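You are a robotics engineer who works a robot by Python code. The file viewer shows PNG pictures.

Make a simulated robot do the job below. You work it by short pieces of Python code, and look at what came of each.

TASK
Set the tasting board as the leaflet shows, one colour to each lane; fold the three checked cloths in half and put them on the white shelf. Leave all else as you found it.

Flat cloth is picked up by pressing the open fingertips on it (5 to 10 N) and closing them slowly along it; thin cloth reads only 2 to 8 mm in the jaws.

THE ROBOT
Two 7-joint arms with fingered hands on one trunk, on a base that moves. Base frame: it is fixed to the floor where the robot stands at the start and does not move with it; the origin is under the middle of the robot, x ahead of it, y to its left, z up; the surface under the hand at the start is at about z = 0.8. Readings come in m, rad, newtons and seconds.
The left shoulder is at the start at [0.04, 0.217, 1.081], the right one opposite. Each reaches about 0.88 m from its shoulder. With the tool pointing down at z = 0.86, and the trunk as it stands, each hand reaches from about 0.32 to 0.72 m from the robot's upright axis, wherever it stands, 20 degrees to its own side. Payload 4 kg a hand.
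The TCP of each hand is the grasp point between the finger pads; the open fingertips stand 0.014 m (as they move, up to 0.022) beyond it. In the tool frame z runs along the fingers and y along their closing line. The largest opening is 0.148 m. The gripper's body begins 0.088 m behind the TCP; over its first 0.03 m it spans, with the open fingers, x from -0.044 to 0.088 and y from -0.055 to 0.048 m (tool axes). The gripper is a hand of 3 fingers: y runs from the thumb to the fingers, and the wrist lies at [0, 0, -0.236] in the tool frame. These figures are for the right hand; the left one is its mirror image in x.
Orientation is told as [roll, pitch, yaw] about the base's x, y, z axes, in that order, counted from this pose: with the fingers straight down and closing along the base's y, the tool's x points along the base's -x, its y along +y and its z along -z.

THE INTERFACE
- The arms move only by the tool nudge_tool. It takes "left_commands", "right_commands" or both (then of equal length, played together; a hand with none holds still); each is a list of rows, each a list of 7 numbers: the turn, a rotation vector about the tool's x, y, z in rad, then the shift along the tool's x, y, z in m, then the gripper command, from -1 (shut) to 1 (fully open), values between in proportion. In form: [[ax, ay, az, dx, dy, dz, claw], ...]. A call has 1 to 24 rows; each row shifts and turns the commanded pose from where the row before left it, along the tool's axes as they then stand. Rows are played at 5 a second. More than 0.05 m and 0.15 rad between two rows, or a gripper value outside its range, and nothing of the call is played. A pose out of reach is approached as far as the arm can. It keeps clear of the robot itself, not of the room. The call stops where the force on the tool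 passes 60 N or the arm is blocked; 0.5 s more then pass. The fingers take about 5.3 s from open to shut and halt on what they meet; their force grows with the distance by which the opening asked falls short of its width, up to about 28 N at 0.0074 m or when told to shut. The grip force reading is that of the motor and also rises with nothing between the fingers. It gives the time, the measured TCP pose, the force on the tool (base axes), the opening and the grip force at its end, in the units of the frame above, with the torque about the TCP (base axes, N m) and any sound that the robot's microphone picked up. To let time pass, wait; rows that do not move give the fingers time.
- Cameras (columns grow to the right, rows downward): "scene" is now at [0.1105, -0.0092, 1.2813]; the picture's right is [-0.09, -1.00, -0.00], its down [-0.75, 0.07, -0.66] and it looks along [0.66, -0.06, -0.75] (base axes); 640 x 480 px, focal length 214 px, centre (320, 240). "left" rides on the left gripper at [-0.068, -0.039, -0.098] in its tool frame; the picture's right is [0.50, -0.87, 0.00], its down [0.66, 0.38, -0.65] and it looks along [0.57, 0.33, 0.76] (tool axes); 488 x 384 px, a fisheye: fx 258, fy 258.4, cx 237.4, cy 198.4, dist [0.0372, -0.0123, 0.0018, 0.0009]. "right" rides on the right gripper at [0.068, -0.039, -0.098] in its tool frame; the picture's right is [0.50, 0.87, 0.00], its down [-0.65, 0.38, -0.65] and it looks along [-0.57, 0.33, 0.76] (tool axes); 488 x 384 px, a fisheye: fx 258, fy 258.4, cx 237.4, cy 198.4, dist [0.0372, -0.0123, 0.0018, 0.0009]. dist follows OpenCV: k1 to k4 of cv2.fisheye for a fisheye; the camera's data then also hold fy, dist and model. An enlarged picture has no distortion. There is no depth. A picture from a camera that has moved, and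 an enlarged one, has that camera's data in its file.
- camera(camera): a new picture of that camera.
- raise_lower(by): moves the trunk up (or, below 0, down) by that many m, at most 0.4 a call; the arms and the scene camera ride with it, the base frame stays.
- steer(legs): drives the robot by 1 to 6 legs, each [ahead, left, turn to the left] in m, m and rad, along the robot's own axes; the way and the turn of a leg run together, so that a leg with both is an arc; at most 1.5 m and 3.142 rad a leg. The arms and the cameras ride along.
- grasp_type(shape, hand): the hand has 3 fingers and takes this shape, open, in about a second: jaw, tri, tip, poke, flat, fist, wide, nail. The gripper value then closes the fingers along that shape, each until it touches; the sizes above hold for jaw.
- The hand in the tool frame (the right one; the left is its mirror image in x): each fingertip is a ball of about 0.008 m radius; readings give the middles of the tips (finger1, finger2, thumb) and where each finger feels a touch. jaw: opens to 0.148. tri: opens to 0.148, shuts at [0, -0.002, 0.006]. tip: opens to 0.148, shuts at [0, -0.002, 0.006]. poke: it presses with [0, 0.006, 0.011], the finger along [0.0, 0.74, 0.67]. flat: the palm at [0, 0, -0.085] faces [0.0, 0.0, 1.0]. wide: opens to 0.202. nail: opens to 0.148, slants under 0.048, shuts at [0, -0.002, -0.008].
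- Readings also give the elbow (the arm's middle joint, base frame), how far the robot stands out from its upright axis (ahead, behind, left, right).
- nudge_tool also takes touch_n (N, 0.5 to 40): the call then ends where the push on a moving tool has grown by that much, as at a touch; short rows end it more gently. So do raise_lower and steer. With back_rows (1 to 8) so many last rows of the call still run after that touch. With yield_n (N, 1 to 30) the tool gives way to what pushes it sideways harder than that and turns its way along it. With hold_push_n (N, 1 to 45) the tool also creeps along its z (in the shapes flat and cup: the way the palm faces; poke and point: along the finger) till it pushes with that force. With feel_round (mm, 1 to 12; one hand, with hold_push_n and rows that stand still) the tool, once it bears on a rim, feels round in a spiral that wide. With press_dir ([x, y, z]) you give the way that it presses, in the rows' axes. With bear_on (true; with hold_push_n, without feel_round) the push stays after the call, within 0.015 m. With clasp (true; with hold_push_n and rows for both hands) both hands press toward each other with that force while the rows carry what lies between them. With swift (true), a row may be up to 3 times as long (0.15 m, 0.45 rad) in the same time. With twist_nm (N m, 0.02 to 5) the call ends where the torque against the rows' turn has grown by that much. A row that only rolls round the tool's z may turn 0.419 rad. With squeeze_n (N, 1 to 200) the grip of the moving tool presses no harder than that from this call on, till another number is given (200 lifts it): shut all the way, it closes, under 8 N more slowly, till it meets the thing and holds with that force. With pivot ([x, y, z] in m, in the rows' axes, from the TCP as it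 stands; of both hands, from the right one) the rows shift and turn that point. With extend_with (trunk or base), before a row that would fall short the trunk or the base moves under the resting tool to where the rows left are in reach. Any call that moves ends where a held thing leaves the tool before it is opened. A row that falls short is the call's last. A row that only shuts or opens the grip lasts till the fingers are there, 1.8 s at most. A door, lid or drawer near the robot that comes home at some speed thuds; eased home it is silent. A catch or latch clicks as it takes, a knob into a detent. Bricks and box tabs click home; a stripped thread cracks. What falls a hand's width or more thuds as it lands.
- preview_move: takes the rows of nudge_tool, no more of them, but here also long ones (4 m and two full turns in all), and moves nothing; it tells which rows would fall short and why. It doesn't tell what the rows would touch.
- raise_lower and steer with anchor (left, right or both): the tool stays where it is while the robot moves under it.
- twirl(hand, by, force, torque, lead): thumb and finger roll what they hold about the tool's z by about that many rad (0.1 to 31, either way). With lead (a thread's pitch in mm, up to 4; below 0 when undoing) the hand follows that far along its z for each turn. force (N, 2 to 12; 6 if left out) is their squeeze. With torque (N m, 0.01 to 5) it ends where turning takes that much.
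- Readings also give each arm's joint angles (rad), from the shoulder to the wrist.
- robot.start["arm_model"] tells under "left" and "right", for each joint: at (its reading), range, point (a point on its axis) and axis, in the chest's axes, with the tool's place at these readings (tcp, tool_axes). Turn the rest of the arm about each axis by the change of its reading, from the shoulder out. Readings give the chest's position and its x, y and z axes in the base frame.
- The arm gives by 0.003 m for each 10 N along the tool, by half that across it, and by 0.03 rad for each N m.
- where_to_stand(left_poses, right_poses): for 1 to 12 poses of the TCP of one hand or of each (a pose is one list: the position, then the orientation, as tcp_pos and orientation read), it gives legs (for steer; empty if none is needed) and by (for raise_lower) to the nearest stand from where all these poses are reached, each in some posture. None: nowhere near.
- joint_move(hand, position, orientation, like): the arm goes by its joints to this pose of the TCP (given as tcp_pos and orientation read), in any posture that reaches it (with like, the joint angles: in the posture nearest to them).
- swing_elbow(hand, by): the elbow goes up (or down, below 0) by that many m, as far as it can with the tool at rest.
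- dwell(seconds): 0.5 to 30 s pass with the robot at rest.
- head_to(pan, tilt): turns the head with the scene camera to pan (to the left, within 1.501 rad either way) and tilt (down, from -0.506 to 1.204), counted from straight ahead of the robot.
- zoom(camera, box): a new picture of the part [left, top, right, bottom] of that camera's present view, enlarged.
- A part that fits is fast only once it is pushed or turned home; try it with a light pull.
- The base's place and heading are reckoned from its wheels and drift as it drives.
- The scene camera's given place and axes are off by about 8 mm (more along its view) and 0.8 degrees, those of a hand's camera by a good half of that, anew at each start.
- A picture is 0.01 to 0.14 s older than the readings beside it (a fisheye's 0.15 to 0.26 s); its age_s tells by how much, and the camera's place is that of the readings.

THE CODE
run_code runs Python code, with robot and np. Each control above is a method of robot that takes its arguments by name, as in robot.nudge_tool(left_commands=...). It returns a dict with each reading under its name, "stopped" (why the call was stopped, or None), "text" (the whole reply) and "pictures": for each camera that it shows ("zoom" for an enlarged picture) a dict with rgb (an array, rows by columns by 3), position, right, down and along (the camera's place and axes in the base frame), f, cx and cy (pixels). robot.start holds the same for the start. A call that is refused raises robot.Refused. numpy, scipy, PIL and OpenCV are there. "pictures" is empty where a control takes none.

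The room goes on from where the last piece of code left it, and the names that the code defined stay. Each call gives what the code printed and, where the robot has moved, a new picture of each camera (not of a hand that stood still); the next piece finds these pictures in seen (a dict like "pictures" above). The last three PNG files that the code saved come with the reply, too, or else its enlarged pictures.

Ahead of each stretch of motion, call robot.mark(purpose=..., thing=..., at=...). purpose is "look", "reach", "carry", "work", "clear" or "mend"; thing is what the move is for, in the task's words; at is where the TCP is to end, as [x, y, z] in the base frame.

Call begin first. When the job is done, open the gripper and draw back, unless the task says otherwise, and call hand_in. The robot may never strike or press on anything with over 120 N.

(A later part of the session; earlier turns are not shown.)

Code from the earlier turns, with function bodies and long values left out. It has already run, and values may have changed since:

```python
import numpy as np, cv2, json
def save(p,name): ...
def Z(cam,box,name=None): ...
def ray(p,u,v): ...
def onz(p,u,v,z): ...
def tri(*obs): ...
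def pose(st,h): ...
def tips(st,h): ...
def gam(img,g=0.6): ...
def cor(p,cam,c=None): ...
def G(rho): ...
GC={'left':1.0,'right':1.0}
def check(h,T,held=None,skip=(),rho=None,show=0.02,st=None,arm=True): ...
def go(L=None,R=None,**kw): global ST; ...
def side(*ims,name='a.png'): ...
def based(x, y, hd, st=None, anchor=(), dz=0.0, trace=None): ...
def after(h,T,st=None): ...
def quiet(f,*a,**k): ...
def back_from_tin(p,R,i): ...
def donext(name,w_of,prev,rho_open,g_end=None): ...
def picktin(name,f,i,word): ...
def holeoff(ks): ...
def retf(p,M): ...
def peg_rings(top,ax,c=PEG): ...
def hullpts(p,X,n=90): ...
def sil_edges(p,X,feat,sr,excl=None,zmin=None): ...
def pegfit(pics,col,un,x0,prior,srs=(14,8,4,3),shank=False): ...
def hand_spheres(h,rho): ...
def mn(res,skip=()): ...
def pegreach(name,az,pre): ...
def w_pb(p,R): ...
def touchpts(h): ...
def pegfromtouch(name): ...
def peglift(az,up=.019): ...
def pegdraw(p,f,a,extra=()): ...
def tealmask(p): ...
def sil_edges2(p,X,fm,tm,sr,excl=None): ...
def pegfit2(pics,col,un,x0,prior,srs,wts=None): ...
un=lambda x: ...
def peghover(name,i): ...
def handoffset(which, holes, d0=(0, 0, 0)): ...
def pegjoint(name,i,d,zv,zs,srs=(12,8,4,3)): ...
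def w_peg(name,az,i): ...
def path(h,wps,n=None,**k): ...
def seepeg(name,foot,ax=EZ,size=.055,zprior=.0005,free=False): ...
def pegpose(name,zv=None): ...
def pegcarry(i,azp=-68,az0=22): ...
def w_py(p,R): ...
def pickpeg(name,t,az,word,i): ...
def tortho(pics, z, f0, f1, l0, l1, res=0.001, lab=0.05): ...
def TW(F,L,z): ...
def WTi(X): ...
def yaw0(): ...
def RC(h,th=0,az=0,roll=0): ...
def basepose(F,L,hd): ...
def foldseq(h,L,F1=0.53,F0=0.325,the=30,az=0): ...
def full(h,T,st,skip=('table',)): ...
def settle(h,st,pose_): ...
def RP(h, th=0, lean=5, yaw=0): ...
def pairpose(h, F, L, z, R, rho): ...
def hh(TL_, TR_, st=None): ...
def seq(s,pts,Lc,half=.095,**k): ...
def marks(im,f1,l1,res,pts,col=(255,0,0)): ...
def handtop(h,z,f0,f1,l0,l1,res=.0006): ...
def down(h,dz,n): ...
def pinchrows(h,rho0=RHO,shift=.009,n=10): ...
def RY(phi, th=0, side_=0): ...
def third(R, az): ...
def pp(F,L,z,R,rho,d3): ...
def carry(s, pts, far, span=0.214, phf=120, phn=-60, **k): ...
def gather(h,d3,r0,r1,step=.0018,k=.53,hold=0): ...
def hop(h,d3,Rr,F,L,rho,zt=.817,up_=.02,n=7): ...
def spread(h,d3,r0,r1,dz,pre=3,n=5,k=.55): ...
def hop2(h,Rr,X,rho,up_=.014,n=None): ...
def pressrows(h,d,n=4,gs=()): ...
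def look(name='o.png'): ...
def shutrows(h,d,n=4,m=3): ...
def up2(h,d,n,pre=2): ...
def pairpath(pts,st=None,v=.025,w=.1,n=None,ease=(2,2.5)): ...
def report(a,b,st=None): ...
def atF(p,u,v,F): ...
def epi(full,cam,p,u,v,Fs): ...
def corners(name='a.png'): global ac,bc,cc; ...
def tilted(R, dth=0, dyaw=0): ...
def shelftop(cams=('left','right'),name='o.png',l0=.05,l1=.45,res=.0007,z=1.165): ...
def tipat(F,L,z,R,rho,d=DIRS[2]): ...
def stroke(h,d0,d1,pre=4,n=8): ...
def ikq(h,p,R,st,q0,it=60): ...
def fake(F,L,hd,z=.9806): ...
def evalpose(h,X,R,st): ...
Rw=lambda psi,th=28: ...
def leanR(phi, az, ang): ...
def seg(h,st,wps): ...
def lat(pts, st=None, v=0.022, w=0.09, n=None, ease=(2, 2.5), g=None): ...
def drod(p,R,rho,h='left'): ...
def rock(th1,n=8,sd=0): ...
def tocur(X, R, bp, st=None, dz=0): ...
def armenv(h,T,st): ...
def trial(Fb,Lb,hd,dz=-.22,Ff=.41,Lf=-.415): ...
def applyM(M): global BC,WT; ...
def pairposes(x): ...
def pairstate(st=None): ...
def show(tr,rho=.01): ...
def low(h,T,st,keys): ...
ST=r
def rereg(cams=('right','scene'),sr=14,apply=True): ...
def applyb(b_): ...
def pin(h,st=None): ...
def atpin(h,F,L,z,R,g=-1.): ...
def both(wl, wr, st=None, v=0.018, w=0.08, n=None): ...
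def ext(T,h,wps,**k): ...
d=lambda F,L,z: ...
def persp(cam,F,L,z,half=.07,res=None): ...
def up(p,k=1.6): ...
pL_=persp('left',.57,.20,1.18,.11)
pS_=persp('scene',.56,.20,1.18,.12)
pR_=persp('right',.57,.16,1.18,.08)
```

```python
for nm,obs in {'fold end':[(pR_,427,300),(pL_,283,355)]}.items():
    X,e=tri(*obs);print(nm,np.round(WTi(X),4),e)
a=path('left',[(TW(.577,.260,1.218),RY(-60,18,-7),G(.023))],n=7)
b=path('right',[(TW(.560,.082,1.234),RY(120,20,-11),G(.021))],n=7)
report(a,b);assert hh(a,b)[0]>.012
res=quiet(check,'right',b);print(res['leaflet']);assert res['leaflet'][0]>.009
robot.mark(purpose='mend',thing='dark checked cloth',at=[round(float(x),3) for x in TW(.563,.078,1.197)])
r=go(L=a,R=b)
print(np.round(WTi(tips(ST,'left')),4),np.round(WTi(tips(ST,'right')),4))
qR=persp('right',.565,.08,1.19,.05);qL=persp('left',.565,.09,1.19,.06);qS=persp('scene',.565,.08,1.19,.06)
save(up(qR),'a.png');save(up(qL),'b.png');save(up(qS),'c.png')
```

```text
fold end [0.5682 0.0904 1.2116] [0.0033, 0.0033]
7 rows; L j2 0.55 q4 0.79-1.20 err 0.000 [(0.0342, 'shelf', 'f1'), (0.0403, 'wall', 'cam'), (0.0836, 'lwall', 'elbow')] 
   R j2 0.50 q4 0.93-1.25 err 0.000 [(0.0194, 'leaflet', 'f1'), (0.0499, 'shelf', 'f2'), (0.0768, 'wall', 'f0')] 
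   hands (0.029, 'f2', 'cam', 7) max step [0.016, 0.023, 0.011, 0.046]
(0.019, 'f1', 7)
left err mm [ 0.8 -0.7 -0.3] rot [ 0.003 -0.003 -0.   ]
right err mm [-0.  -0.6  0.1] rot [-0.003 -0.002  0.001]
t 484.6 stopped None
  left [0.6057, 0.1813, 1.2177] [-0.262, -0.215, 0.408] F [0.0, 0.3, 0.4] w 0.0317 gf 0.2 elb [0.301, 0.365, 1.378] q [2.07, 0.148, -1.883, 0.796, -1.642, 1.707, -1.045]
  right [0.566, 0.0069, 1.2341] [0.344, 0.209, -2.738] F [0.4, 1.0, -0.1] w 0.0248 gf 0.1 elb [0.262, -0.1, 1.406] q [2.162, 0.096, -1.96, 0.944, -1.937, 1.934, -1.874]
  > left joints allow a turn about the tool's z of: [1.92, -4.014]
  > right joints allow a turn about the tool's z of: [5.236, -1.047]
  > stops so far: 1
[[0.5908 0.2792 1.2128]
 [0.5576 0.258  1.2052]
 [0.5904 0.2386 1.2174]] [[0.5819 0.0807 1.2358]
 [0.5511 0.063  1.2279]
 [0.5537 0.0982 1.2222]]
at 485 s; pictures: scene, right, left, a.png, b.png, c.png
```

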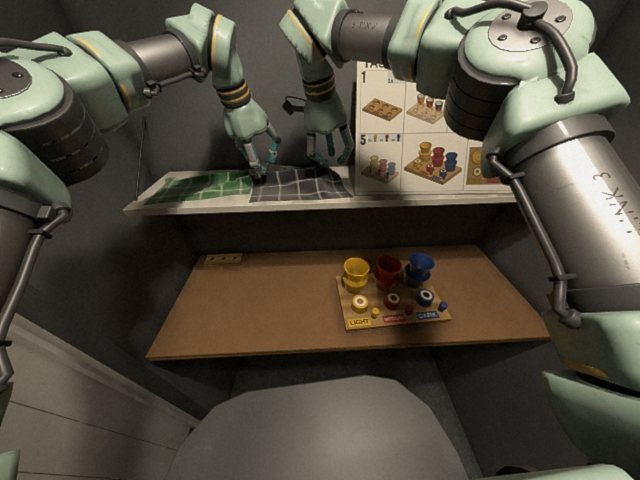

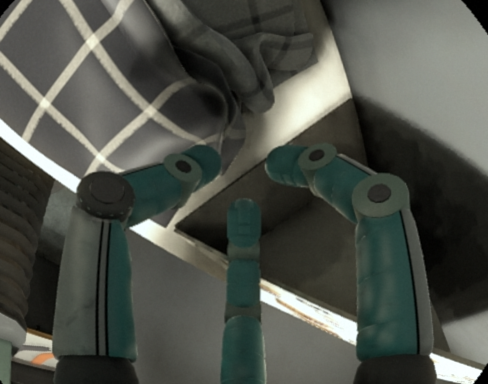

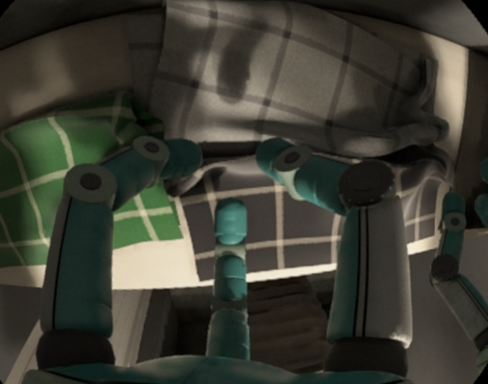

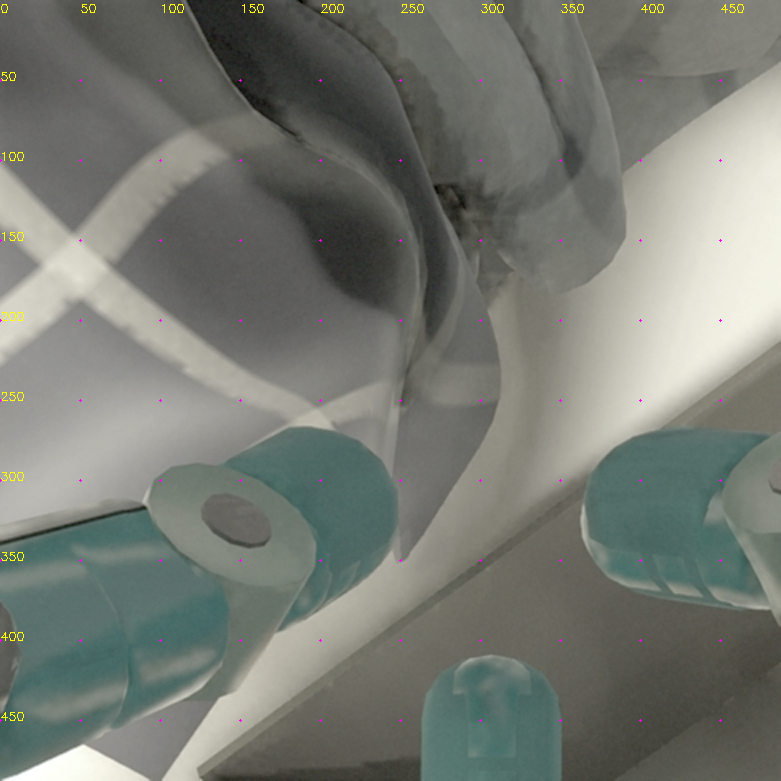

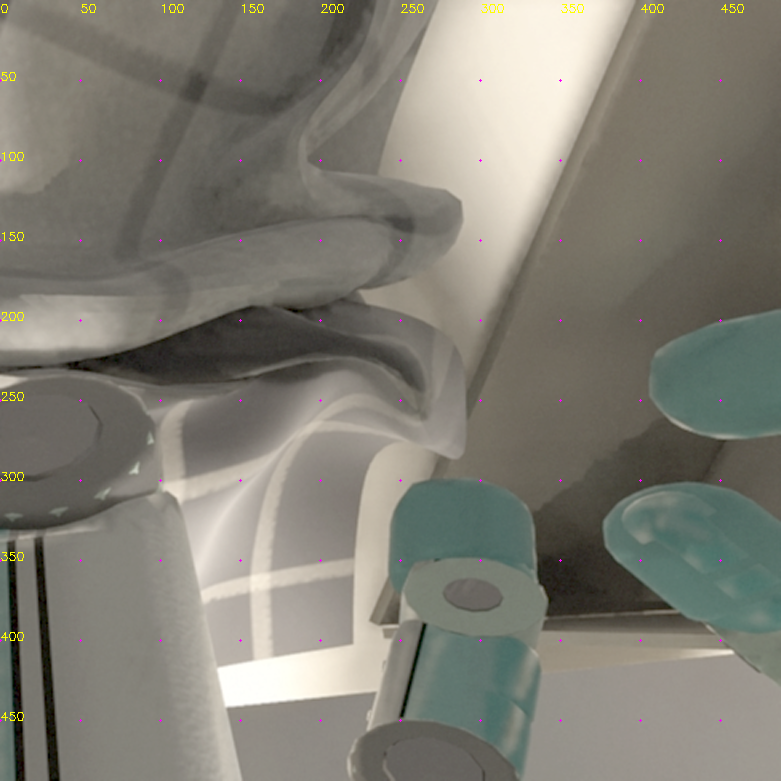

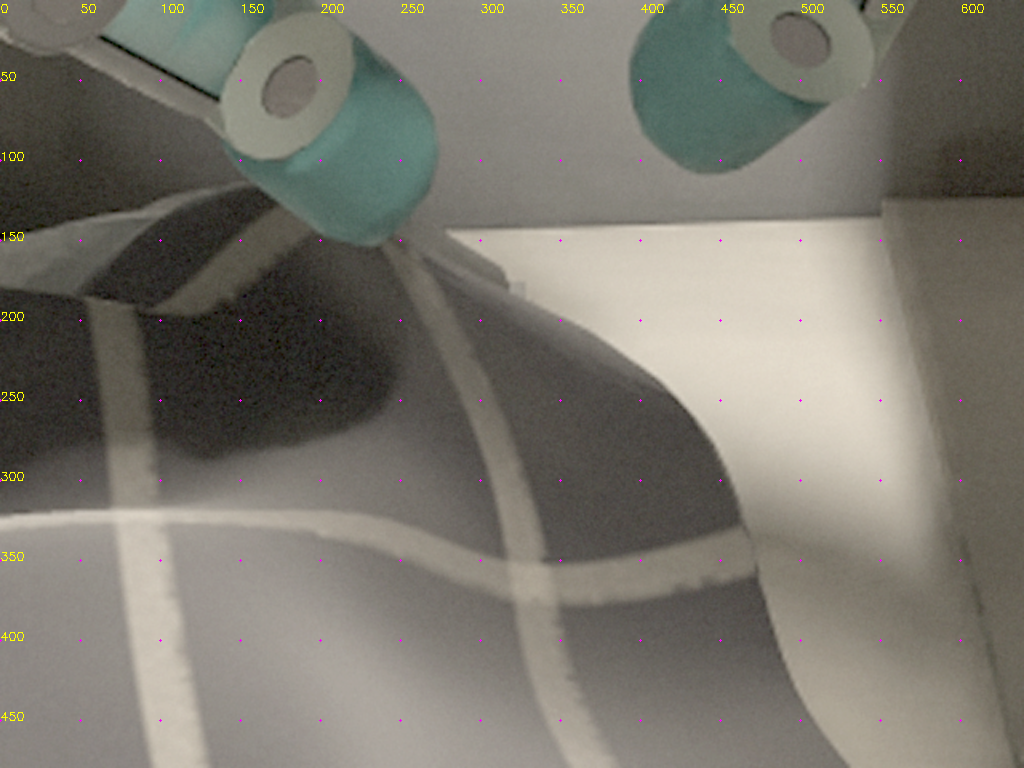

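```python
for nm,obs in {'stripe end':[(qR,311,240),(qL,280,216)],'v+25 edge':[(qR,250,350),(qL,287,285),(qS,418,247)],'cross':[(qR,252,240),(qL,264,254),(qS,252,157)],'2nd ridge u25':[(qR,288,180),(qL,250,218)],'2nd ridge far':[(qR,240,45),(qL,155,191)],'main ridge u50':[(qR,250,130),(qL,210,223)],'x u25':[(qR,205,262),(qL,188,267),(qS,330,365)],'white nose end':[(qR,385,160),(qL,288,140)],'top corner':[(qR,98,488),(qL,222,402)]}.items():
    X,e=tri(*obs);print(nm,np.round(WTi(X),4),e)
q2=persp('left',.58,.26,1.185,.05);q3=persp('scene',.57,.26,1.185,.06)
side(up(q2,1.3),up(q3,1.3),name='a.png')
```

```text
stripe end [0.5792 0.0758 1.1903] [0.0003, 0.0003]
v+25 edge [0.5533 0.064  1.1924] [0.0012, 0.0014, 0.0007]
cross [0.5697 0.0925 1.2029] [0.0013, 0.0011, 0.001]
2nd ridge u25 [0.5813 0.0953 1.1973] [0.0004, 0.0004]
2nd ridge far [0.5892 0.1165 1.183 ] [0.0008, 0.0008]
main ridge u50 [0.5805 0.1082 1.1967] [0.0004, 0.0004]
x u25 [0.5558 0.0786 1.1699] [0.0018, 0.0022, 0.0005]
white nose end [0.6033 0.0777 1.1865] [0.0007, 0.0007]
top corner [0.4845 0.0356 1.1637] [0.0002, 0.0002]
at 485 s; pictures: a.png
```

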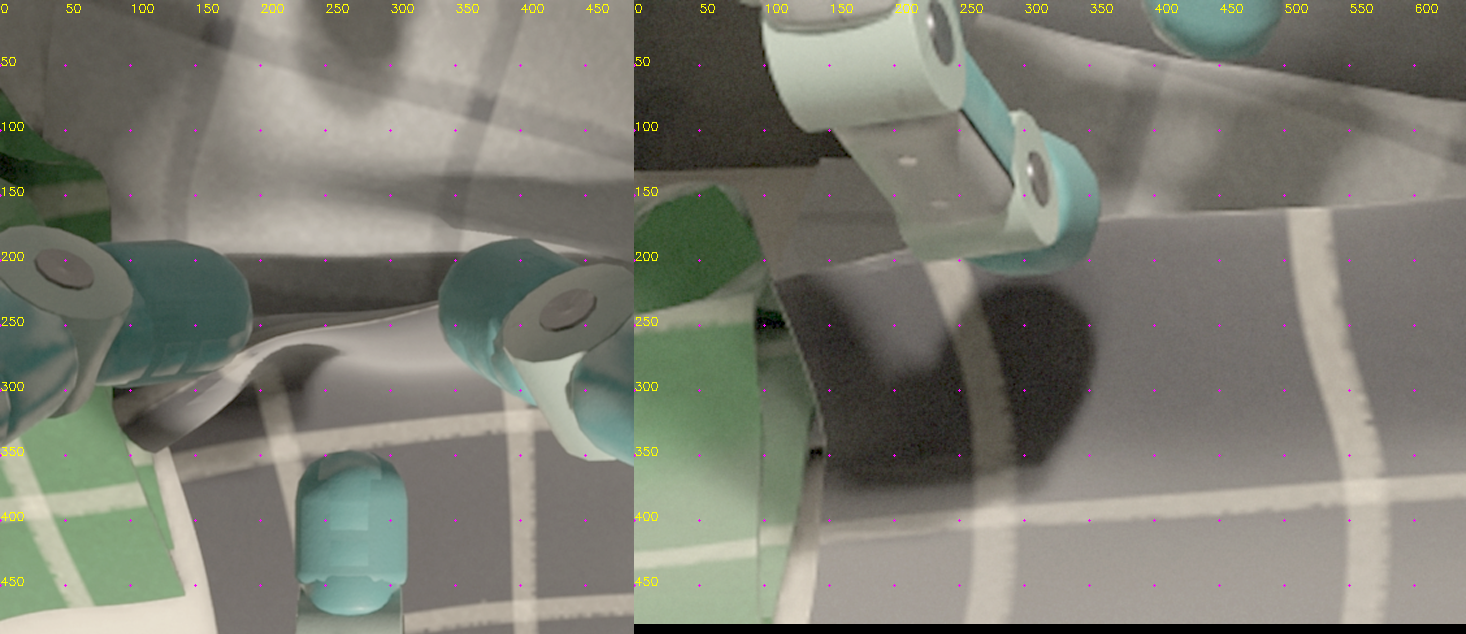

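```python
def tcpfor(F,L,z,R): return TW(F,L,z)-R@np.array([0,0,.0075])
Rl=RY(-55,16,-7);Rr=RY(90,19,-10)
a=path('left',[(tcpfor(.580,.265,1.202,Rl),Rl,G(.023)),(tcpfor(.580,.265,1.183,Rl),Rl,G(.023))],n=10)
b=path('right',[(tcpfor(.562,.078,1.221,Rr),Rr,G(.025)),(tcpfor(.562,.078,1.189,Rr),Rr,G(.025))],n=10)
report(a,b);assert hh(a,b)[0]>.012
res=quiet(check,'right',b);print(res['leaflet']);assert res['leaflet'][0]>.009
r=go(L=a,R=b)
print(np.round(WTi(tips(ST,'left')),4),np.round(WTi(tips(ST,'right')),4))
zs=Z('scene',[240,150,360,205]);save(gam(zs['rgb']),'b.png')
look()
```

```text
10 rows; L j2 0.54 q4 0.74-0.81 err 0.000 [(0.0071, 'shelf', 'f1'), (0.035, 'wall', 'cam'), (0.1393, 'lwall', 'elbow')] 
   R j2 0.50 q4 0.93-1.04 err 0.000 [(0.0144, 'shelf', 'f1'), (0.0188, 'leaflet', 'f1'), (0.068, 'wall', 'cam')] 
   hands (0.029, 'f2', 'cam', 0) max step [0.007, 0.022, 0.017, 0.082]
(0.0185, 'f1', 0)
left err mm [-0.2  0.6  0.4] rot [-0.004  0.003 -0.   ]
right err mm [ 0.6  0.3 -0.2] rot [0.002 0.001 0.002]
t 487.9 stopped None
  left [0.6063, 0.1884, 1.1906] [-0.262, -0.155, 0.491] F [0.3, 0.0, 0.1] w 0.0317 gf 0.1 elb [0.307, 0.373, 1.365] q [2.03, 0.169, -1.885, 0.817, -1.639, 1.696, -0.955]
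  right [0.5659, 0.0052, 1.1958] [0.173, 0.33, 3.019] F [0.5, 0.8, -0.1] w 0.0313 gf 0.0 elb [0.272, -0.119, 1.385] q [2.094, 0.15, -1.906, 1.04, -1.981, 1.895, -1.267]
  > left joints allow a turn about the tool's z of: [1.92, -4.014]
  > right joints allow a turn about the tool's z of: [4.538, -1.745]
  > stops so far: 1
[[0.5885 0.2871 1.1845]
 [0.5569 0.263  1.1792]
 [0.5918 0.2469 1.1903]] [[0.5817 0.0666 1.1994]
 [0.5415 0.0661 1.1856]
 [0.5634 0.1026 1.1863]]
left [[0.5885, 0.2871, 1.1845], [0.5569, 0.263, 1.1792], [0.5918, 0.2469, 1.1903]] None [[-0.0196, 0.0126, 0.0062], [0.0205, 0.011, 0.0057], [-0.0002, -0.0233, 0.0066]]
right [[0.5817, 0.0666, 1.1994], [0.5415, 0.0661, 1.1856], [0.5634, 0.1026, 1.1863]] None [[0.0215, 0.0123, 0.0058], [-0.021, 0.0128, 0.0059], [0.0, -0.0243, 0.0059]]
at 488 s; pictures: scene, right, left, b.png, o.png
```

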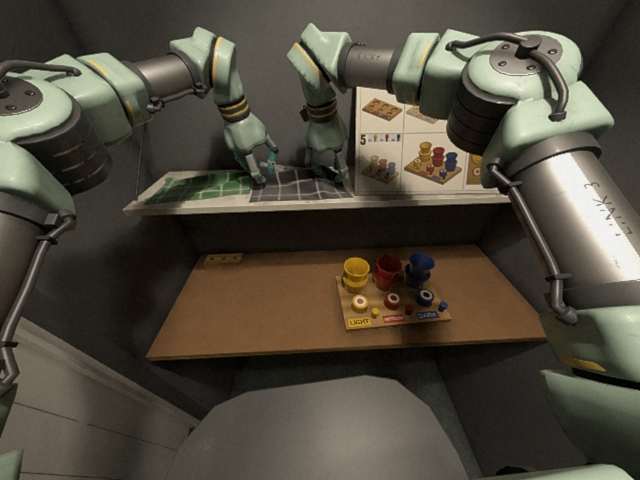

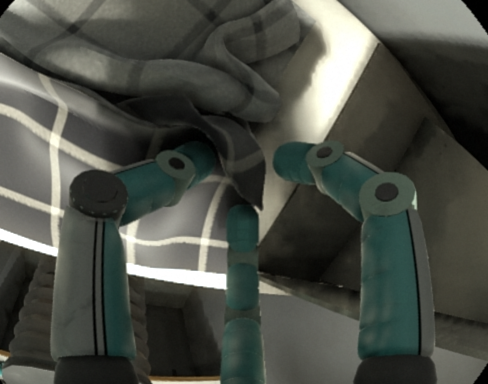

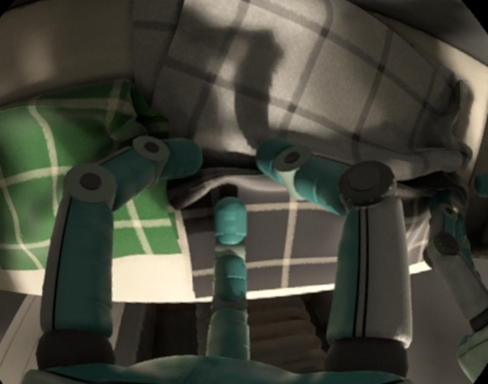

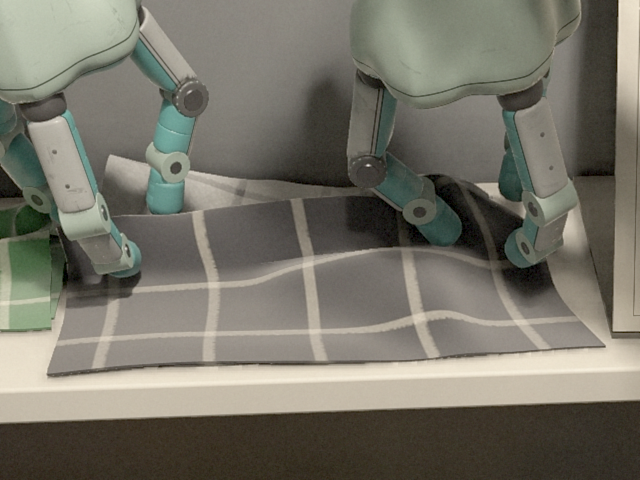

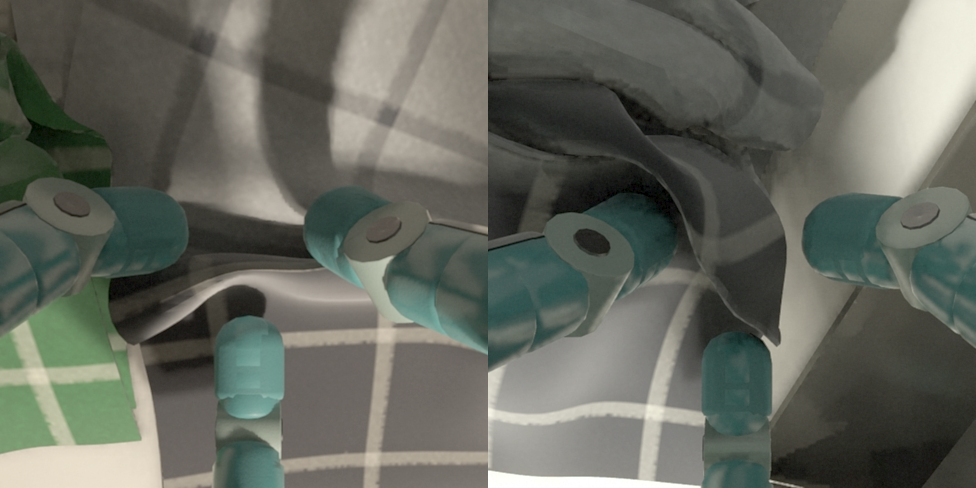

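```python
pa,Ra=pose(ST,'left');pb,Rb=pose(ST,'right')
a=[(pa,Ra,GC['left'])]+[(pa,Ra,-1.)]*8;b=[(pb,Rb,GC['right'])]+[(pb+d(.002,.001,0),Rb,-1.)]*8
r=go(L=a,R=b,squeeze_n=9)
zs=Z('scene',[240,150,360,205]);save(gam(zs['rgb']),'b.png')
look()
```

```text
left err mm [-0.1 -0.1  0.1] rot [0. 0. 0.]
right err mm [-0.5  0.1 -0.2] rot [0. 0. 0.]
t 490.0 stopped None
  left [0.6062, 0.1883, 1.1907] [-0.262, -0.155, 0.491] F [0.1, -0.2, 0.2] w 0.0 gf 9.4 elb [0.307, 0.373, 1.365] q [2.03, 0.171, -1.885, 0.817, -1.639, 1.695, -0.953]
  right [0.5675, 0.006, 1.1956] [0.173, 0.33, 3.019] F [0.8, 1.1, -0.3] w 0.0 gf 8.5 elb [0.273, -0.117, 1.3851] q [2.093, 0.143, -1.908, 1.03, -1.981, 1.895, -1.272]
  > left_mean force: [0.14, 0.17, 0.19]
  > right_mean force: [0.51, 0.83, -0.34]
  > left joints allow a turn about the tool's z of: [1.92, -4.014]
  > right joints allow a turn about the tool's z of: [4.538, -1.745]
  > stops so far: 1
left [[0.5835, 0.2737, 1.184], [0.5701, 0.2647, 1.181], [0.5844, 0.2586, 1.1863]] None [[-0.0079, 0.0046, 0.0071], [0.0085, 0.005, 0.0074], [-0.0004, -0.0088, 0.007]]
right [[0.5745, 0.0722, 1.1932], [0.5572, 0.0766, 1.1879], [0.5644, 0.0849, 1.1876]] None [[0.0114, 0.0073, 0.0078], [-0.0067, 0.003, 0.0065], [0.0, -0.0056, 0.0076]]
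at 490 s; pictures: scene, right, left, b.png, o.png
```

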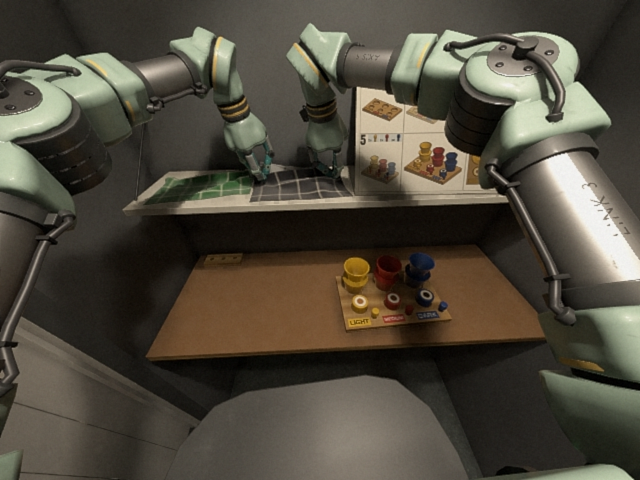

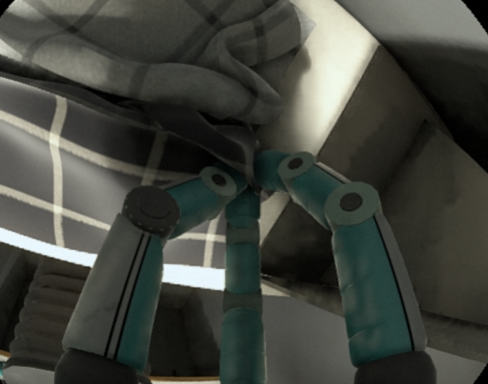

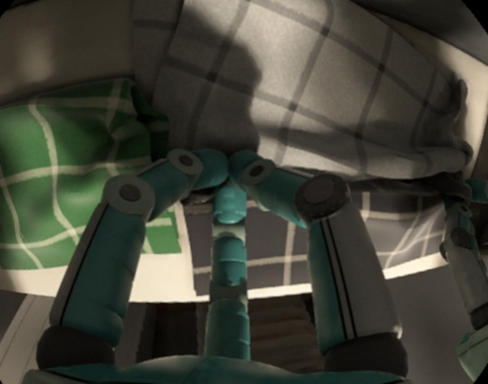

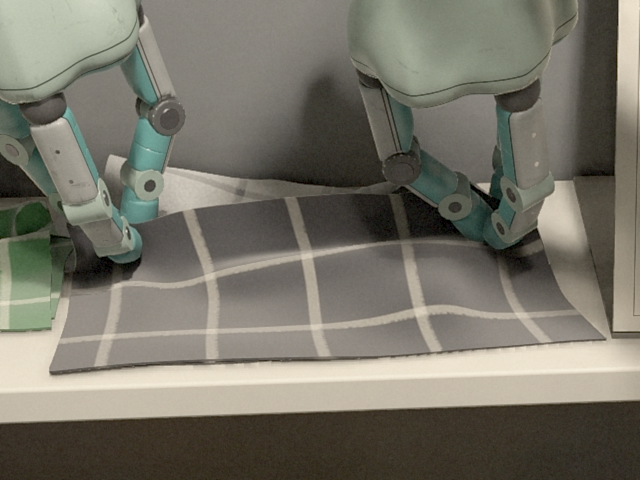

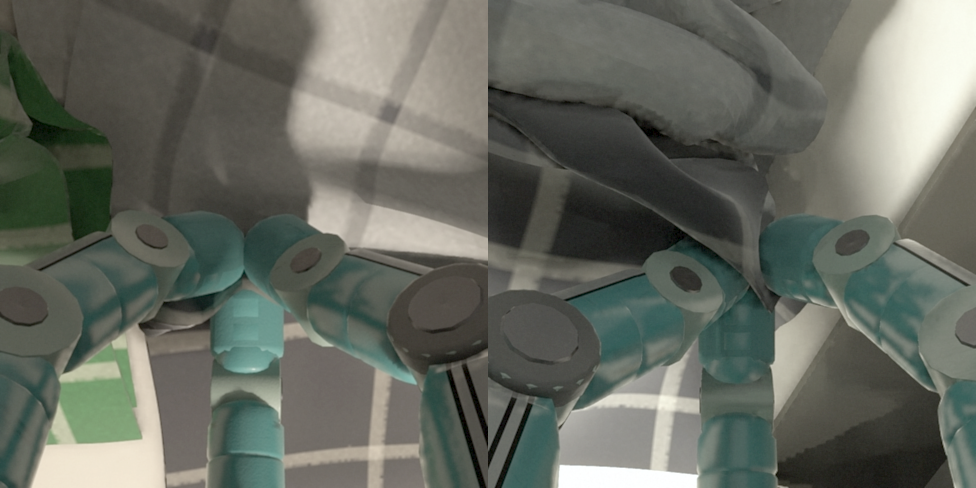

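```python
PIN={'left':np.array([0,0,.0072]),'right':np.array([.003,.002,.0073])}
print(pin('left'),pin('right'))
a,b=both([(.555,.277,1.222,RY(-57,16,-7))],[(.548,.078,1.226,RY(85,19,-10))],v=.008)
report(a,b);assert hh(a,b)[0]>.012
res=quiet(check,'right',b);print(res['leaflet']);assert res['leaflet'][0]>.009
r=go(L=a,R=b)
zs=Z('scene',[230,130,370,215]);save(gam(zs['rgb']),'b.png')
look()
```

```text
[0.5795 0.2655 1.1838] [0.5667 0.0775 1.1901]
8 rows; L j2 0.57 q4 0.80-0.90 err 0.000 [(0.0077, 'shelf', 'f1'), (0.0351, 'wall', 'cam'), (0.1225, 'lwall', 'elbow')] 
   R j2 0.54 q4 1.02-1.04 err 0.000 [(0.014, 'shelf', 'f1'), (0.0278, 'leaflet', 'fore'), (0.0659, 'wall', 'cam')] 
   hands (0.073, 'wrist', 'wrist', 0) max step [0.008, 0.006, 0.007, 0.015]
(0.0278, 'fore', 0)
left err mm [-1.1 -0.7  0.1] rot [ 0.001  0.003 -0.   ]
right err mm [-0.   0.8  0.2] rot [0.002 0.003 0.001]
t 491.9 stopped None
  left [0.5822, 0.202, 1.229] [-0.253, -0.166, 0.456] F [0.2, -3.2, 0.3] w 0.0 gf 9.0 elb [0.292, 0.393, 1.391] q [2.115, 0.225, -1.887, 0.911, -1.634, 1.754, -0.977]
  right [0.5492, 0.0099, 1.2317] [0.143, 0.342, 2.927] F [0.8, 4.0, -1.4] w 0.0 gf 9.0 elb [0.26, -0.116, 1.407] q [2.164, 0.141, -1.906, 1.038, -1.962, 1.963, -1.222]
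  > left joints allow a turn about the tool's z of: [1.92, -4.014]
  > right joints allow a turn about the tool's z of: [4.538, -1.745]
  > stops so far: 1
left [[0.5575, 0.2836, 1.2228], [0.5449, 0.2748, 1.2184], [0.5586, 0.2691, 1.2246]] None [[-0.007, 0.0043, 0.0066], [0.0089, 0.0043, 0.0085], [-0.0004, -0.0088, 0.007]]
right [[0.5547, 0.0745, 1.2293], [0.5384, 0.0788, 1.2238], [0.5463, 0.0877, 1.2234]] None [[0.0108, 0.0058, 0.0073], [-0.0067, 0.003, 0.0065], [-0.0002, -0.0068, 0.0079]]
at 492 s; pictures: scene, right, left, b.png, o.png
```

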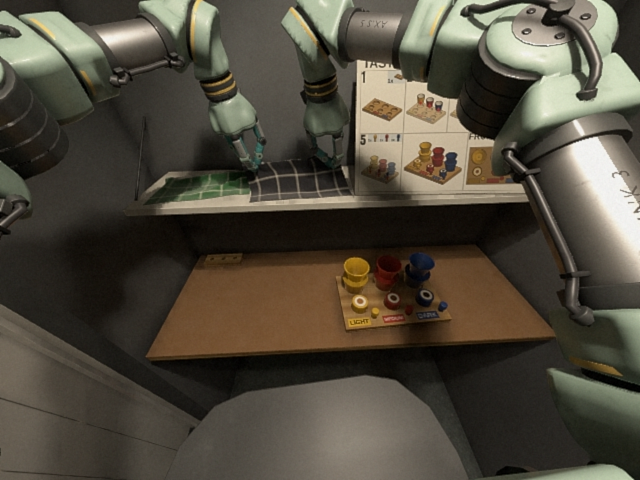

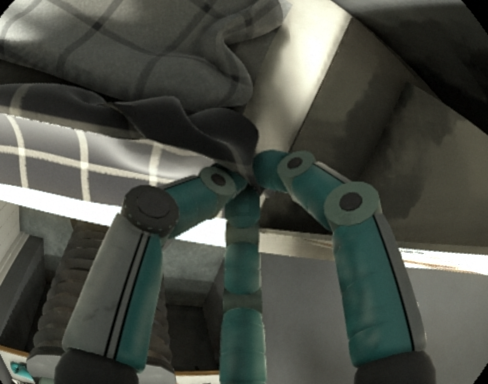

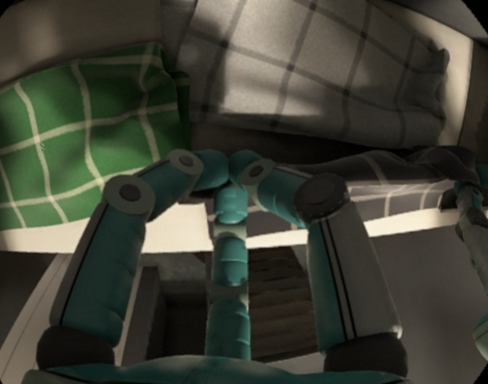

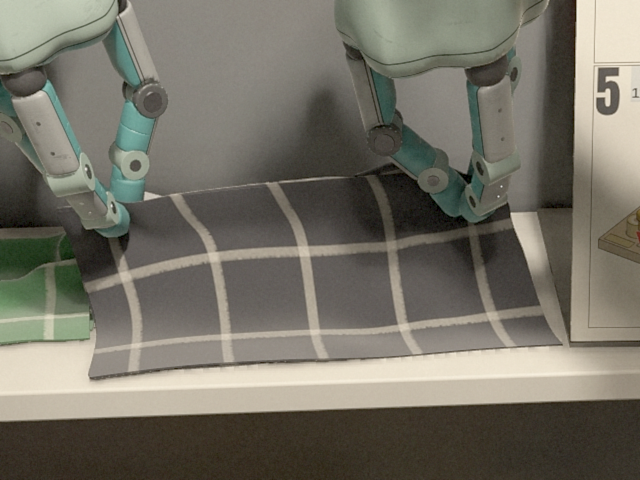

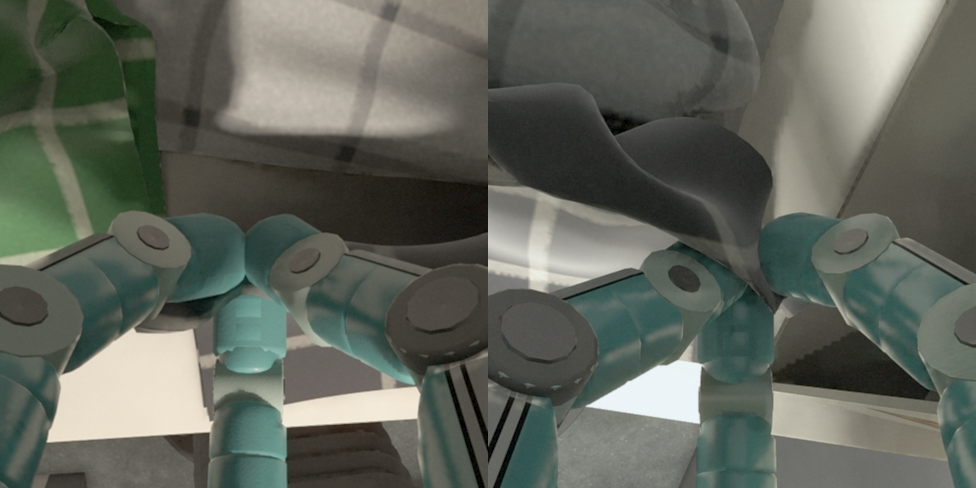

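```python
a,b=both([(.52,.277,1.262,RY(-57,14,-5)),(.47,.28,1.29,RY(-57,12,-3)),(.42,.282,1.285,RY(-57,10,-2))],[(.515,.081,1.266,RY(85,17,-9)),(.467,.085,1.292,RY(85,14,-6)),(.42,.087,1.287,RY(85,12,-4))],v=.016)
report(a,b);assert hh(a,b)[0]>.012
res=quiet(check,'right',b);print(res['leaflet']);assert res['leaflet'][0]>.012
r=go(L=a,R=b)
zs=Z('scene',[200,80,400,230]);save(gam(zs['rgb']),'b.png')
zr=Z('right',[0,40,320,300]);zl=Z('left',[230,60,488,300]);side(gam(zr['rgb']),gam(zl['rgb']),name='c.png')
```

```text
13 rows; L j1 0.59 q4 0.90-1.33 err 0.000 [(0.0459, 'shelf', 'f1'), (0.0605, 'wall', 'cam'), (0.1056, 'lwall', 'elbow')] 
   R j2 0.54 q4 1.03-1.36 err 0.000 [(0.0341, 'leaflet', 'f0'), (0.0496, 'shelf', 'f1'), (0.0814, 'wall', 'cam')] 
   hands (0.074, 'wrist', 'wrist', 5) max step [0.016, 0.013, 0.015, 0.019]
(0.0366, 'f0', 0)
left err mm [-0.2  1.  -0.4] rot [-0.003 -0.003 -0.002]
right err mm [-0.4  0.1  0.2] rot [-0.002 -0.007 -0.004]
t 494.9 stopped None
  left [0.4504, 0.2246, 1.2917] [-0.129, -0.129, 0.456] F [0.3, -2.5, 0.1] w 0.0 gf 9.7 elb [0.231, 0.448, 1.457] q [2.37, 0.368, -1.888, 1.337, -1.606, 1.957, -0.808]
  right [0.4235, 0.0331, 1.2936] [0.051, 0.222, 2.925] F [0.9, 3.4, -0.3] w 0.0 gf 8.8 elb [0.212, -0.164, 1.455] q [2.332, 0.284, -1.754, 1.374, -1.845, 2.15, -1.098]
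  > left joints allow a turn about the tool's z of: [2.094, -3.84]
  > right joints allow a turn about the tool's z of: [4.538, -1.92]
  > stops so far: 1
at 496 s; pictures: scene, right, left, b.png, c.png
```

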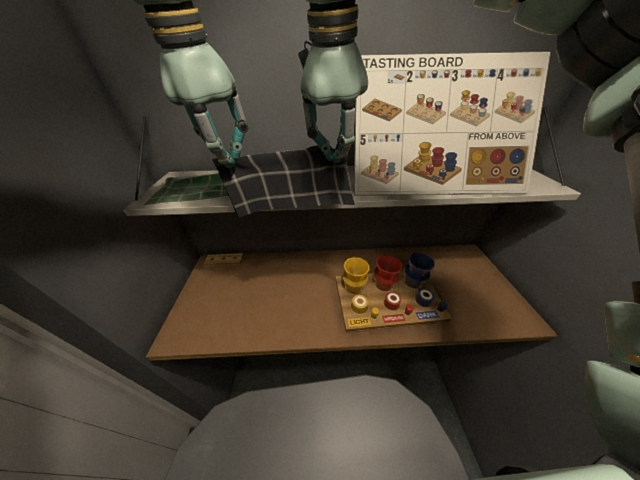

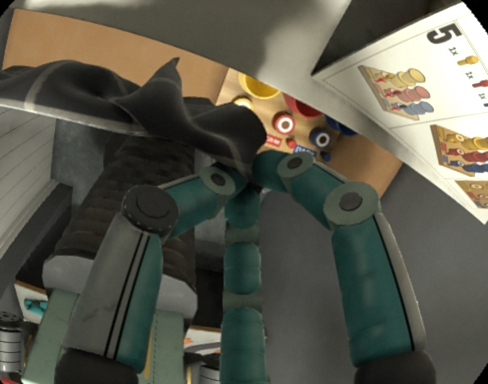

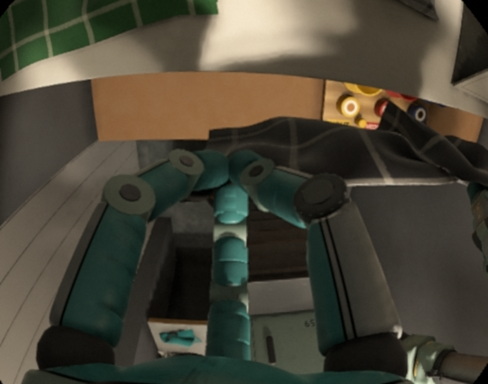

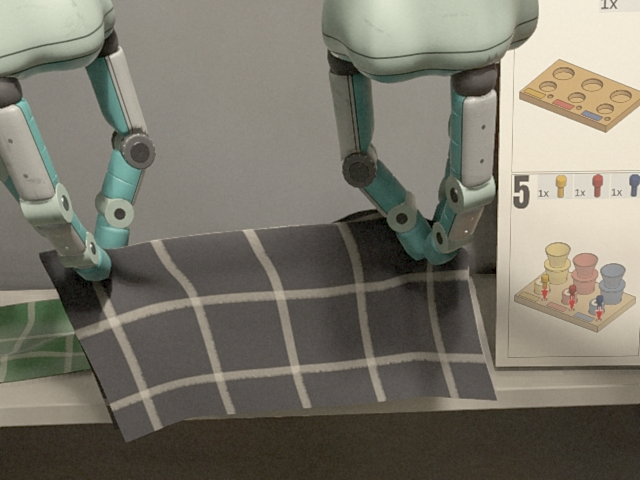

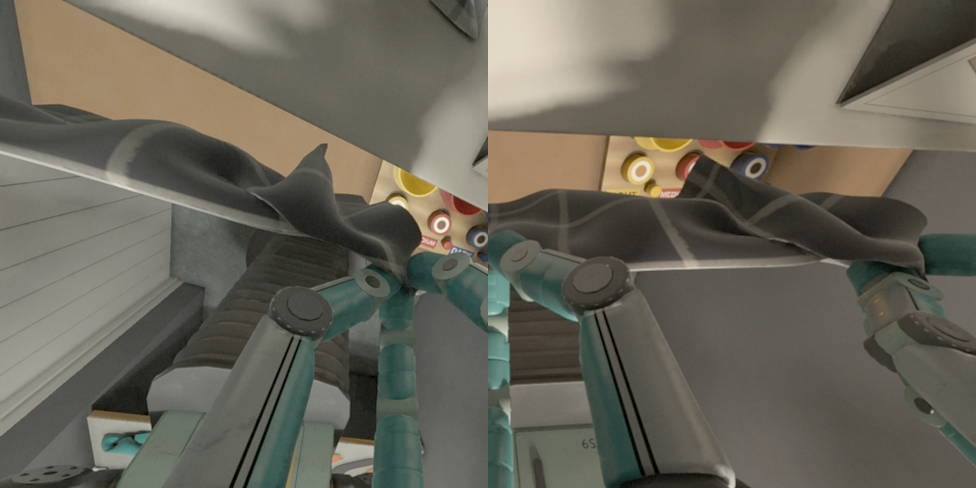

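```python
X,e=tri((cor(zr,'right'),325,143),(cor(zl,'left'),700-488,155));print('far corner',np.round(WTi(X),3),e)
print(pin('left'),pin('right'),ST['trunk travel left (down, up)'])
def lay(st):
    Lw=[(.50,.272,1.315,RY(-57,22,-5)),(.585,.269,1.315,RY(-57,30,-6)),(.603,.268,1.298,RY(-57,30,-6))]
    Rw=[(.50,.081,1.317,RY(85,23,-9)),(.585,.078,1.317,RY(85,30,-11)),(.603,.077,1.30,RY(85,30,-11))]
    a,b=both(Lw,Rw,st=st,v=.02)
    s1=after('right',b,after('left',a,st))
    Lw=[(.572,.268,1.27,RY(-57,29,-6)),(.533,.268,1.236,RY(-57,28,-6)),(.497,.268,1.207,RY(-57,28,-5)),(.476,.268,1.188,RY(-57,28,-5))]
    Rw=[(.572,.077,1.272,RY(85,29,-11)),(.533,.077,1.238,RY(85,28,-10)),(.497,.077,1.209,RY(85,28,-9)),(.476,.077,1.19,RY(85,28,-8))]
    a2,b2=both(Lw,Rw,st=s1,v=.012)
    return a,b,s1,a2,b2
x,y,hd=ST['robot x, y, heading']
for dz in (0,.03):
    s0=based(x,y,hd,ST,dz=dz) if dz else ST
    a,b,s1,a2,b2=lay(s0);print('dz',dz);report(a,b,s0);report(a2,b2,s1)
```

```text
far corner [0.457 0.144 1.199] [0.0001, 0.0001]
[0.4198 0.2829 1.2846] [0.4197 0.0871 1.2872] [-0.381, 0.124]
dz 0
12 rows; L j2 0.53 q4 0.70-1.33 err 0.000 [(0.0453, 'wall', 'cam'), (0.1044, 'lwall', 'elbow'), (0.1171, 'shelf', 'f1')] 
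   R j2 0.41 q4 0.68-1.37 err 0.000 [(0.0332, 'leaflet', 'f0'), (0.0504, 'wall', 'cam'), (0.1197, 'shelf', 'f1')] 
   hands (0.064, 'wrist', 'wrist', 9) max step [0.021, 0.049, 0.021, 0.047]
17 rows; L j2 0.53 q4 0.70-1.71 err 0.000 [(0.0082, 'shelf', 'f1'), (0.0453, 'wall', 'cam'), (0.0544, 'lwall', 'elbow')] 
   R j2 0.41 q4 0.68-1.69 err 0.000 [(0.0108, 'shelf', 'f1'), (0.0304, 'leaflet', 'f0'), (0.0504, 'wall', 'cam')] 
   hands (0.064, 'wrist', 'wrist', 0) max step [0.011, 0.005, 0.011, 0.007]
dz 0.03
12 rows; L j2 0.59 q4 0.85-1.33 err 0.000 [(0.0453, 'wall', 'cam'), (0.102, 'lwall', 'elbow'), (0.1171, 'shelf', 'f1')] 
   R j2 0.47 q4 0.84-1.37 err 0.000 [(0.0332, 'leaflet', 'f0'), (0.0504, 'wall', 'cam'), (0.1197, 'shelf', 'f1')] 
   hands (0.064, 'wrist', 'wrist', 9) max step [0.02, 0.051, 0.02, 0.049]
17 rows; L j2 0.59 q4 0.85-1.76 err 0.000 [(0.0082, 'shelf', 'f1'), (0.0453, 'wall', 'cam'), (0.0464, 'lwall', 'elbow')] 
   R j2 0.47 q4 0.84-1.74 err 0.000 [(0.0108, 'shelf', 'f1'), (0.0304, 'leaflet', 'f0'), (0.0504, 'wall', 'cam')] 
   hands (0.064, 'wrist', 'wrist', 0) max step [0.011, 0.005, 0.011, 0.007]
at 496 s; pictures: none, as the robot has not moved
```

```python
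a,b,s1,a2,b2=lay(ST)
robot.mark(purpose='mend',thing='dark checked cloth',at=[round(float(x),3) for x in TW(.476,.172,1.189)])
r=go(L=a,R=b)
zs=Z('scene',[220,95,380,215]);save(gam(zs['rgb']),'b.png')
zr=Z('right',[0,20,320,280]);zl=Z('left',[180,60,488,300]);side(gam(zr['rgb']),gam(zl['rgb']),name='c.png')
```

```text
left err mm [ 0.5  0.9 -0.5] rot [0.004 0.001 0.004]
right err mm [ 1.   0.2 -0.4] rot [-0.003  0.008  0.002]
t 498.4 stopped None
  left [0.6287, 0.1888, 1.3037] [-0.38, -0.38, 0.501] F [-0.1, -0.4, 0.2] w 0.0 gf 8.9 elb [0.284, 0.359, 1.409] q [2.162, 0.129, -1.852, 0.709, -1.696, 1.653, -1.019]
  right [0.6038, 0.0017, 1.304] [0.147, 0.531, 2.923] F [0.6, 2.1, -0.5] w 0.0 gf 8.7 elb [0.257, -0.066, 1.415] q [2.192, 0.005, -1.939, 0.672, -2.011, 1.909, -1.405]
  > left joints allow a turn about the tool's z of: [1.92, -4.014]
  > right joints allow a turn about the tool's z of: [4.538, -1.571]
  > stops so far: 1
at 499 s; pictures: scene, right, left, b.png, c.png
```

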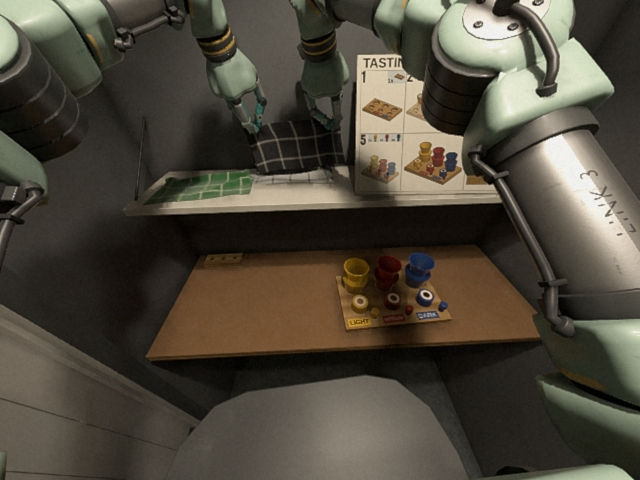

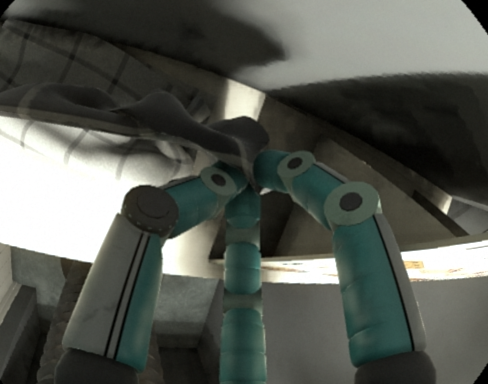

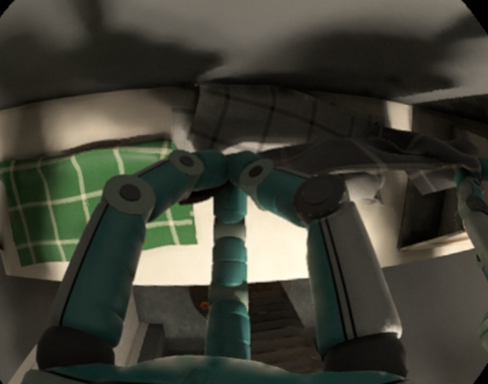

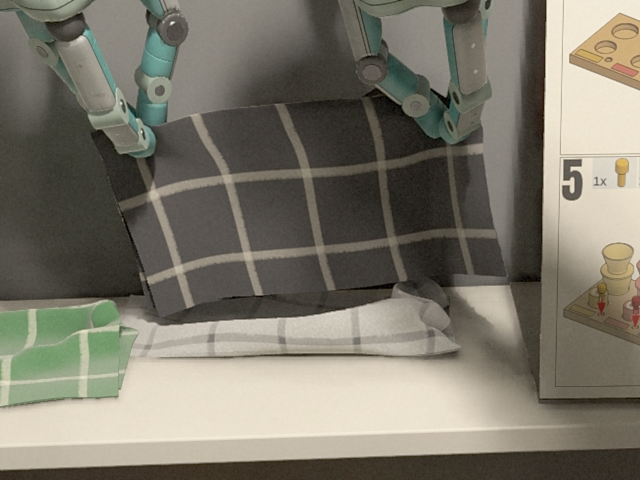

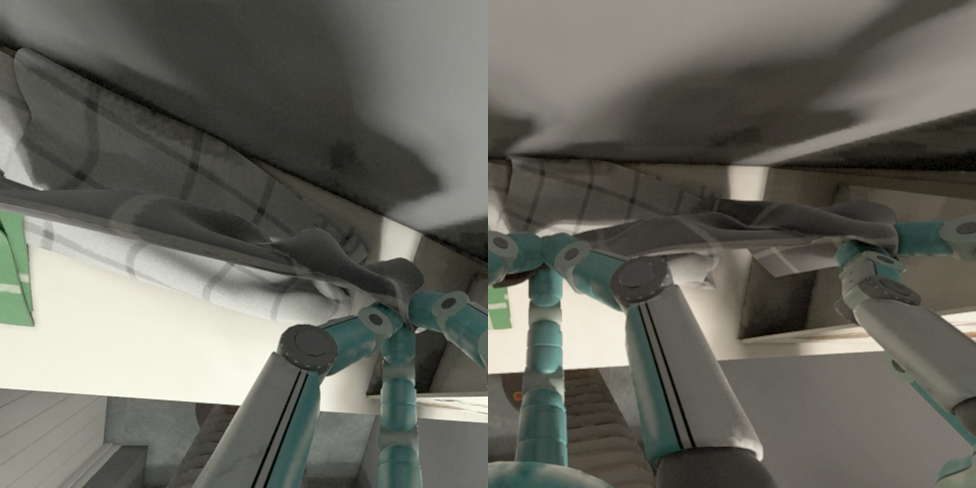

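```python
S_,L_,R_=cor(zs,'scene'),cor(zl,'left'),cor(zr,'right')
for nm,obs in {'near right corner':[(S_,507,276),(L_,752-488,252)],'near right corner b':[(S_,507,276),(L_,780-488,278)],'far right corner':[(L_,720-488,200),(R_,275,240)]}.items():
    X,e=tri(*obs);print(nm,np.round(WTi(X),4),e)
def onF(p,u,v,F):
    o,dd=ray(p,u,v);A=WTi(o);B=WTi(o+dd)-A;return A+B*(F-A[0])/B[0]
for F in (.59,.605,.62): print(F,[np.round(onF(S_,u,v,F),3).tolist() for u,v in ((160,317),(258,296),(330,290),(403,283),(507,276))])
```

```text
near right corner [0.5961 0.0439 1.1946] [0.0104, 0.0104]
near right corner b [0.5722 0.0408 1.211 ] [0.0003, 0.0003]
far right corner [0.6298 0.1462 1.2569] [0.0073, 0.0073]
0.59 [[0.59, 0.275, 1.184], [0.59, 0.206, 1.196], [0.59, 0.158, 1.199], [0.59, 0.108, 1.202], [0.59, 0.038, 1.204]]
0.605 [[0.605, 0.278, 1.177], [0.605, 0.208, 1.19], [0.605, 0.158, 1.193], [0.605, 0.107, 1.196], [0.605, 0.035, 1.199]]
0.62 [[0.62, 0.282, 1.171], [0.62, 0.21, 1.184], [0.62, 0.159, 1.187], [0.62, 0.107, 1.19], [0.62, 0.032, 1.193]]
at 499 s; pictures: none, as the robot has not moved
```

```python
Lw=[(.604,.269,1.291,RY(-57,30,-6)),(.575,.269,1.272,RY(-57,30,-6)),(.535,.270,1.238,RY(-57,30,-6))]
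Rw=[(.613,.080,1.272,RY(85,32,-11)),(.588,.080,1.250,RY(85,32,-11)),(.543,.080,1.228,RY(85,31,-10))]
a,b=both(Lw,Rw,v=.011)
report(a,b);assert hh(a,b)[0]>.012
res=quiet(check,'right',b);print(res['leaflet'],res['wall']);assert res['leaflet'][0]>.012 and res['wall'][0]>.015
r=go(L=a,R=b)
zs=Z('scene',[225,120,375,215]);save(gam(zs['rgb']),'b.png')
zr=Z('right',[40,0,340,280]);zl=Z('left',[170,20,488,280]);side(gam(zr['rgb']),gam(zl['rgb']),name='c.png')
```

```text
13 rows; L j2 0.53 q4 0.70-1.38 err 0.000 [(0.0443, 'wall', 'cam'), (0.0571, 'shelf', 'f1'), (0.0745, 'lwall', 'elbow')] 
   R j2 0.40 q4 0.65-1.36 err 0.000 [(0.0338, 'leaflet', 'f0'), (0.0438, 'wall', 'cam'), (0.0472, 'shelf', 'f1')] 
   hands (0.063, 'wrist', 'wrist', 0) max step [0.013, 0.002, 0.012, 0.016]
(0.0363, 'f0', 0) (0.0438, 'cam', 3)
left err mm [ 0.1 -0.1 -0.2] rot [-0.005  0.004 -0.006]
right err mm [-0.5  0.3 -0.8] rot [ 0.002 -0.004 -0.006]
t 502.8 stopped None
  left [0.561, 0.1982, 1.244] [-0.387, -0.373, 0.494] F [0.9, -0.3, 0.5] w 0.0 gf 9.4 elb [0.27, 0.455, 1.405] q [2.18, 0.394, -1.822, 1.379, -1.789, 1.492, -0.555]
  right [0.543, 0.0121, 1.2316] [0.119, 0.557, 2.909] F [1.2, 1.9, -0.2] w 0.0 gf 9.4 elb [0.25, -0.152, 1.412] q [2.182, 0.244, -1.854, 1.372, -2.117, 1.834, -0.878]
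  > left joints allow a turn about the tool's z of: [2.443, -3.665]
  > right joints allow a turn about the tool's z of: [4.189, -2.094]
  > stops so far: 1
at 503 s; pictures: scene, right, left, b.png, c.png
```

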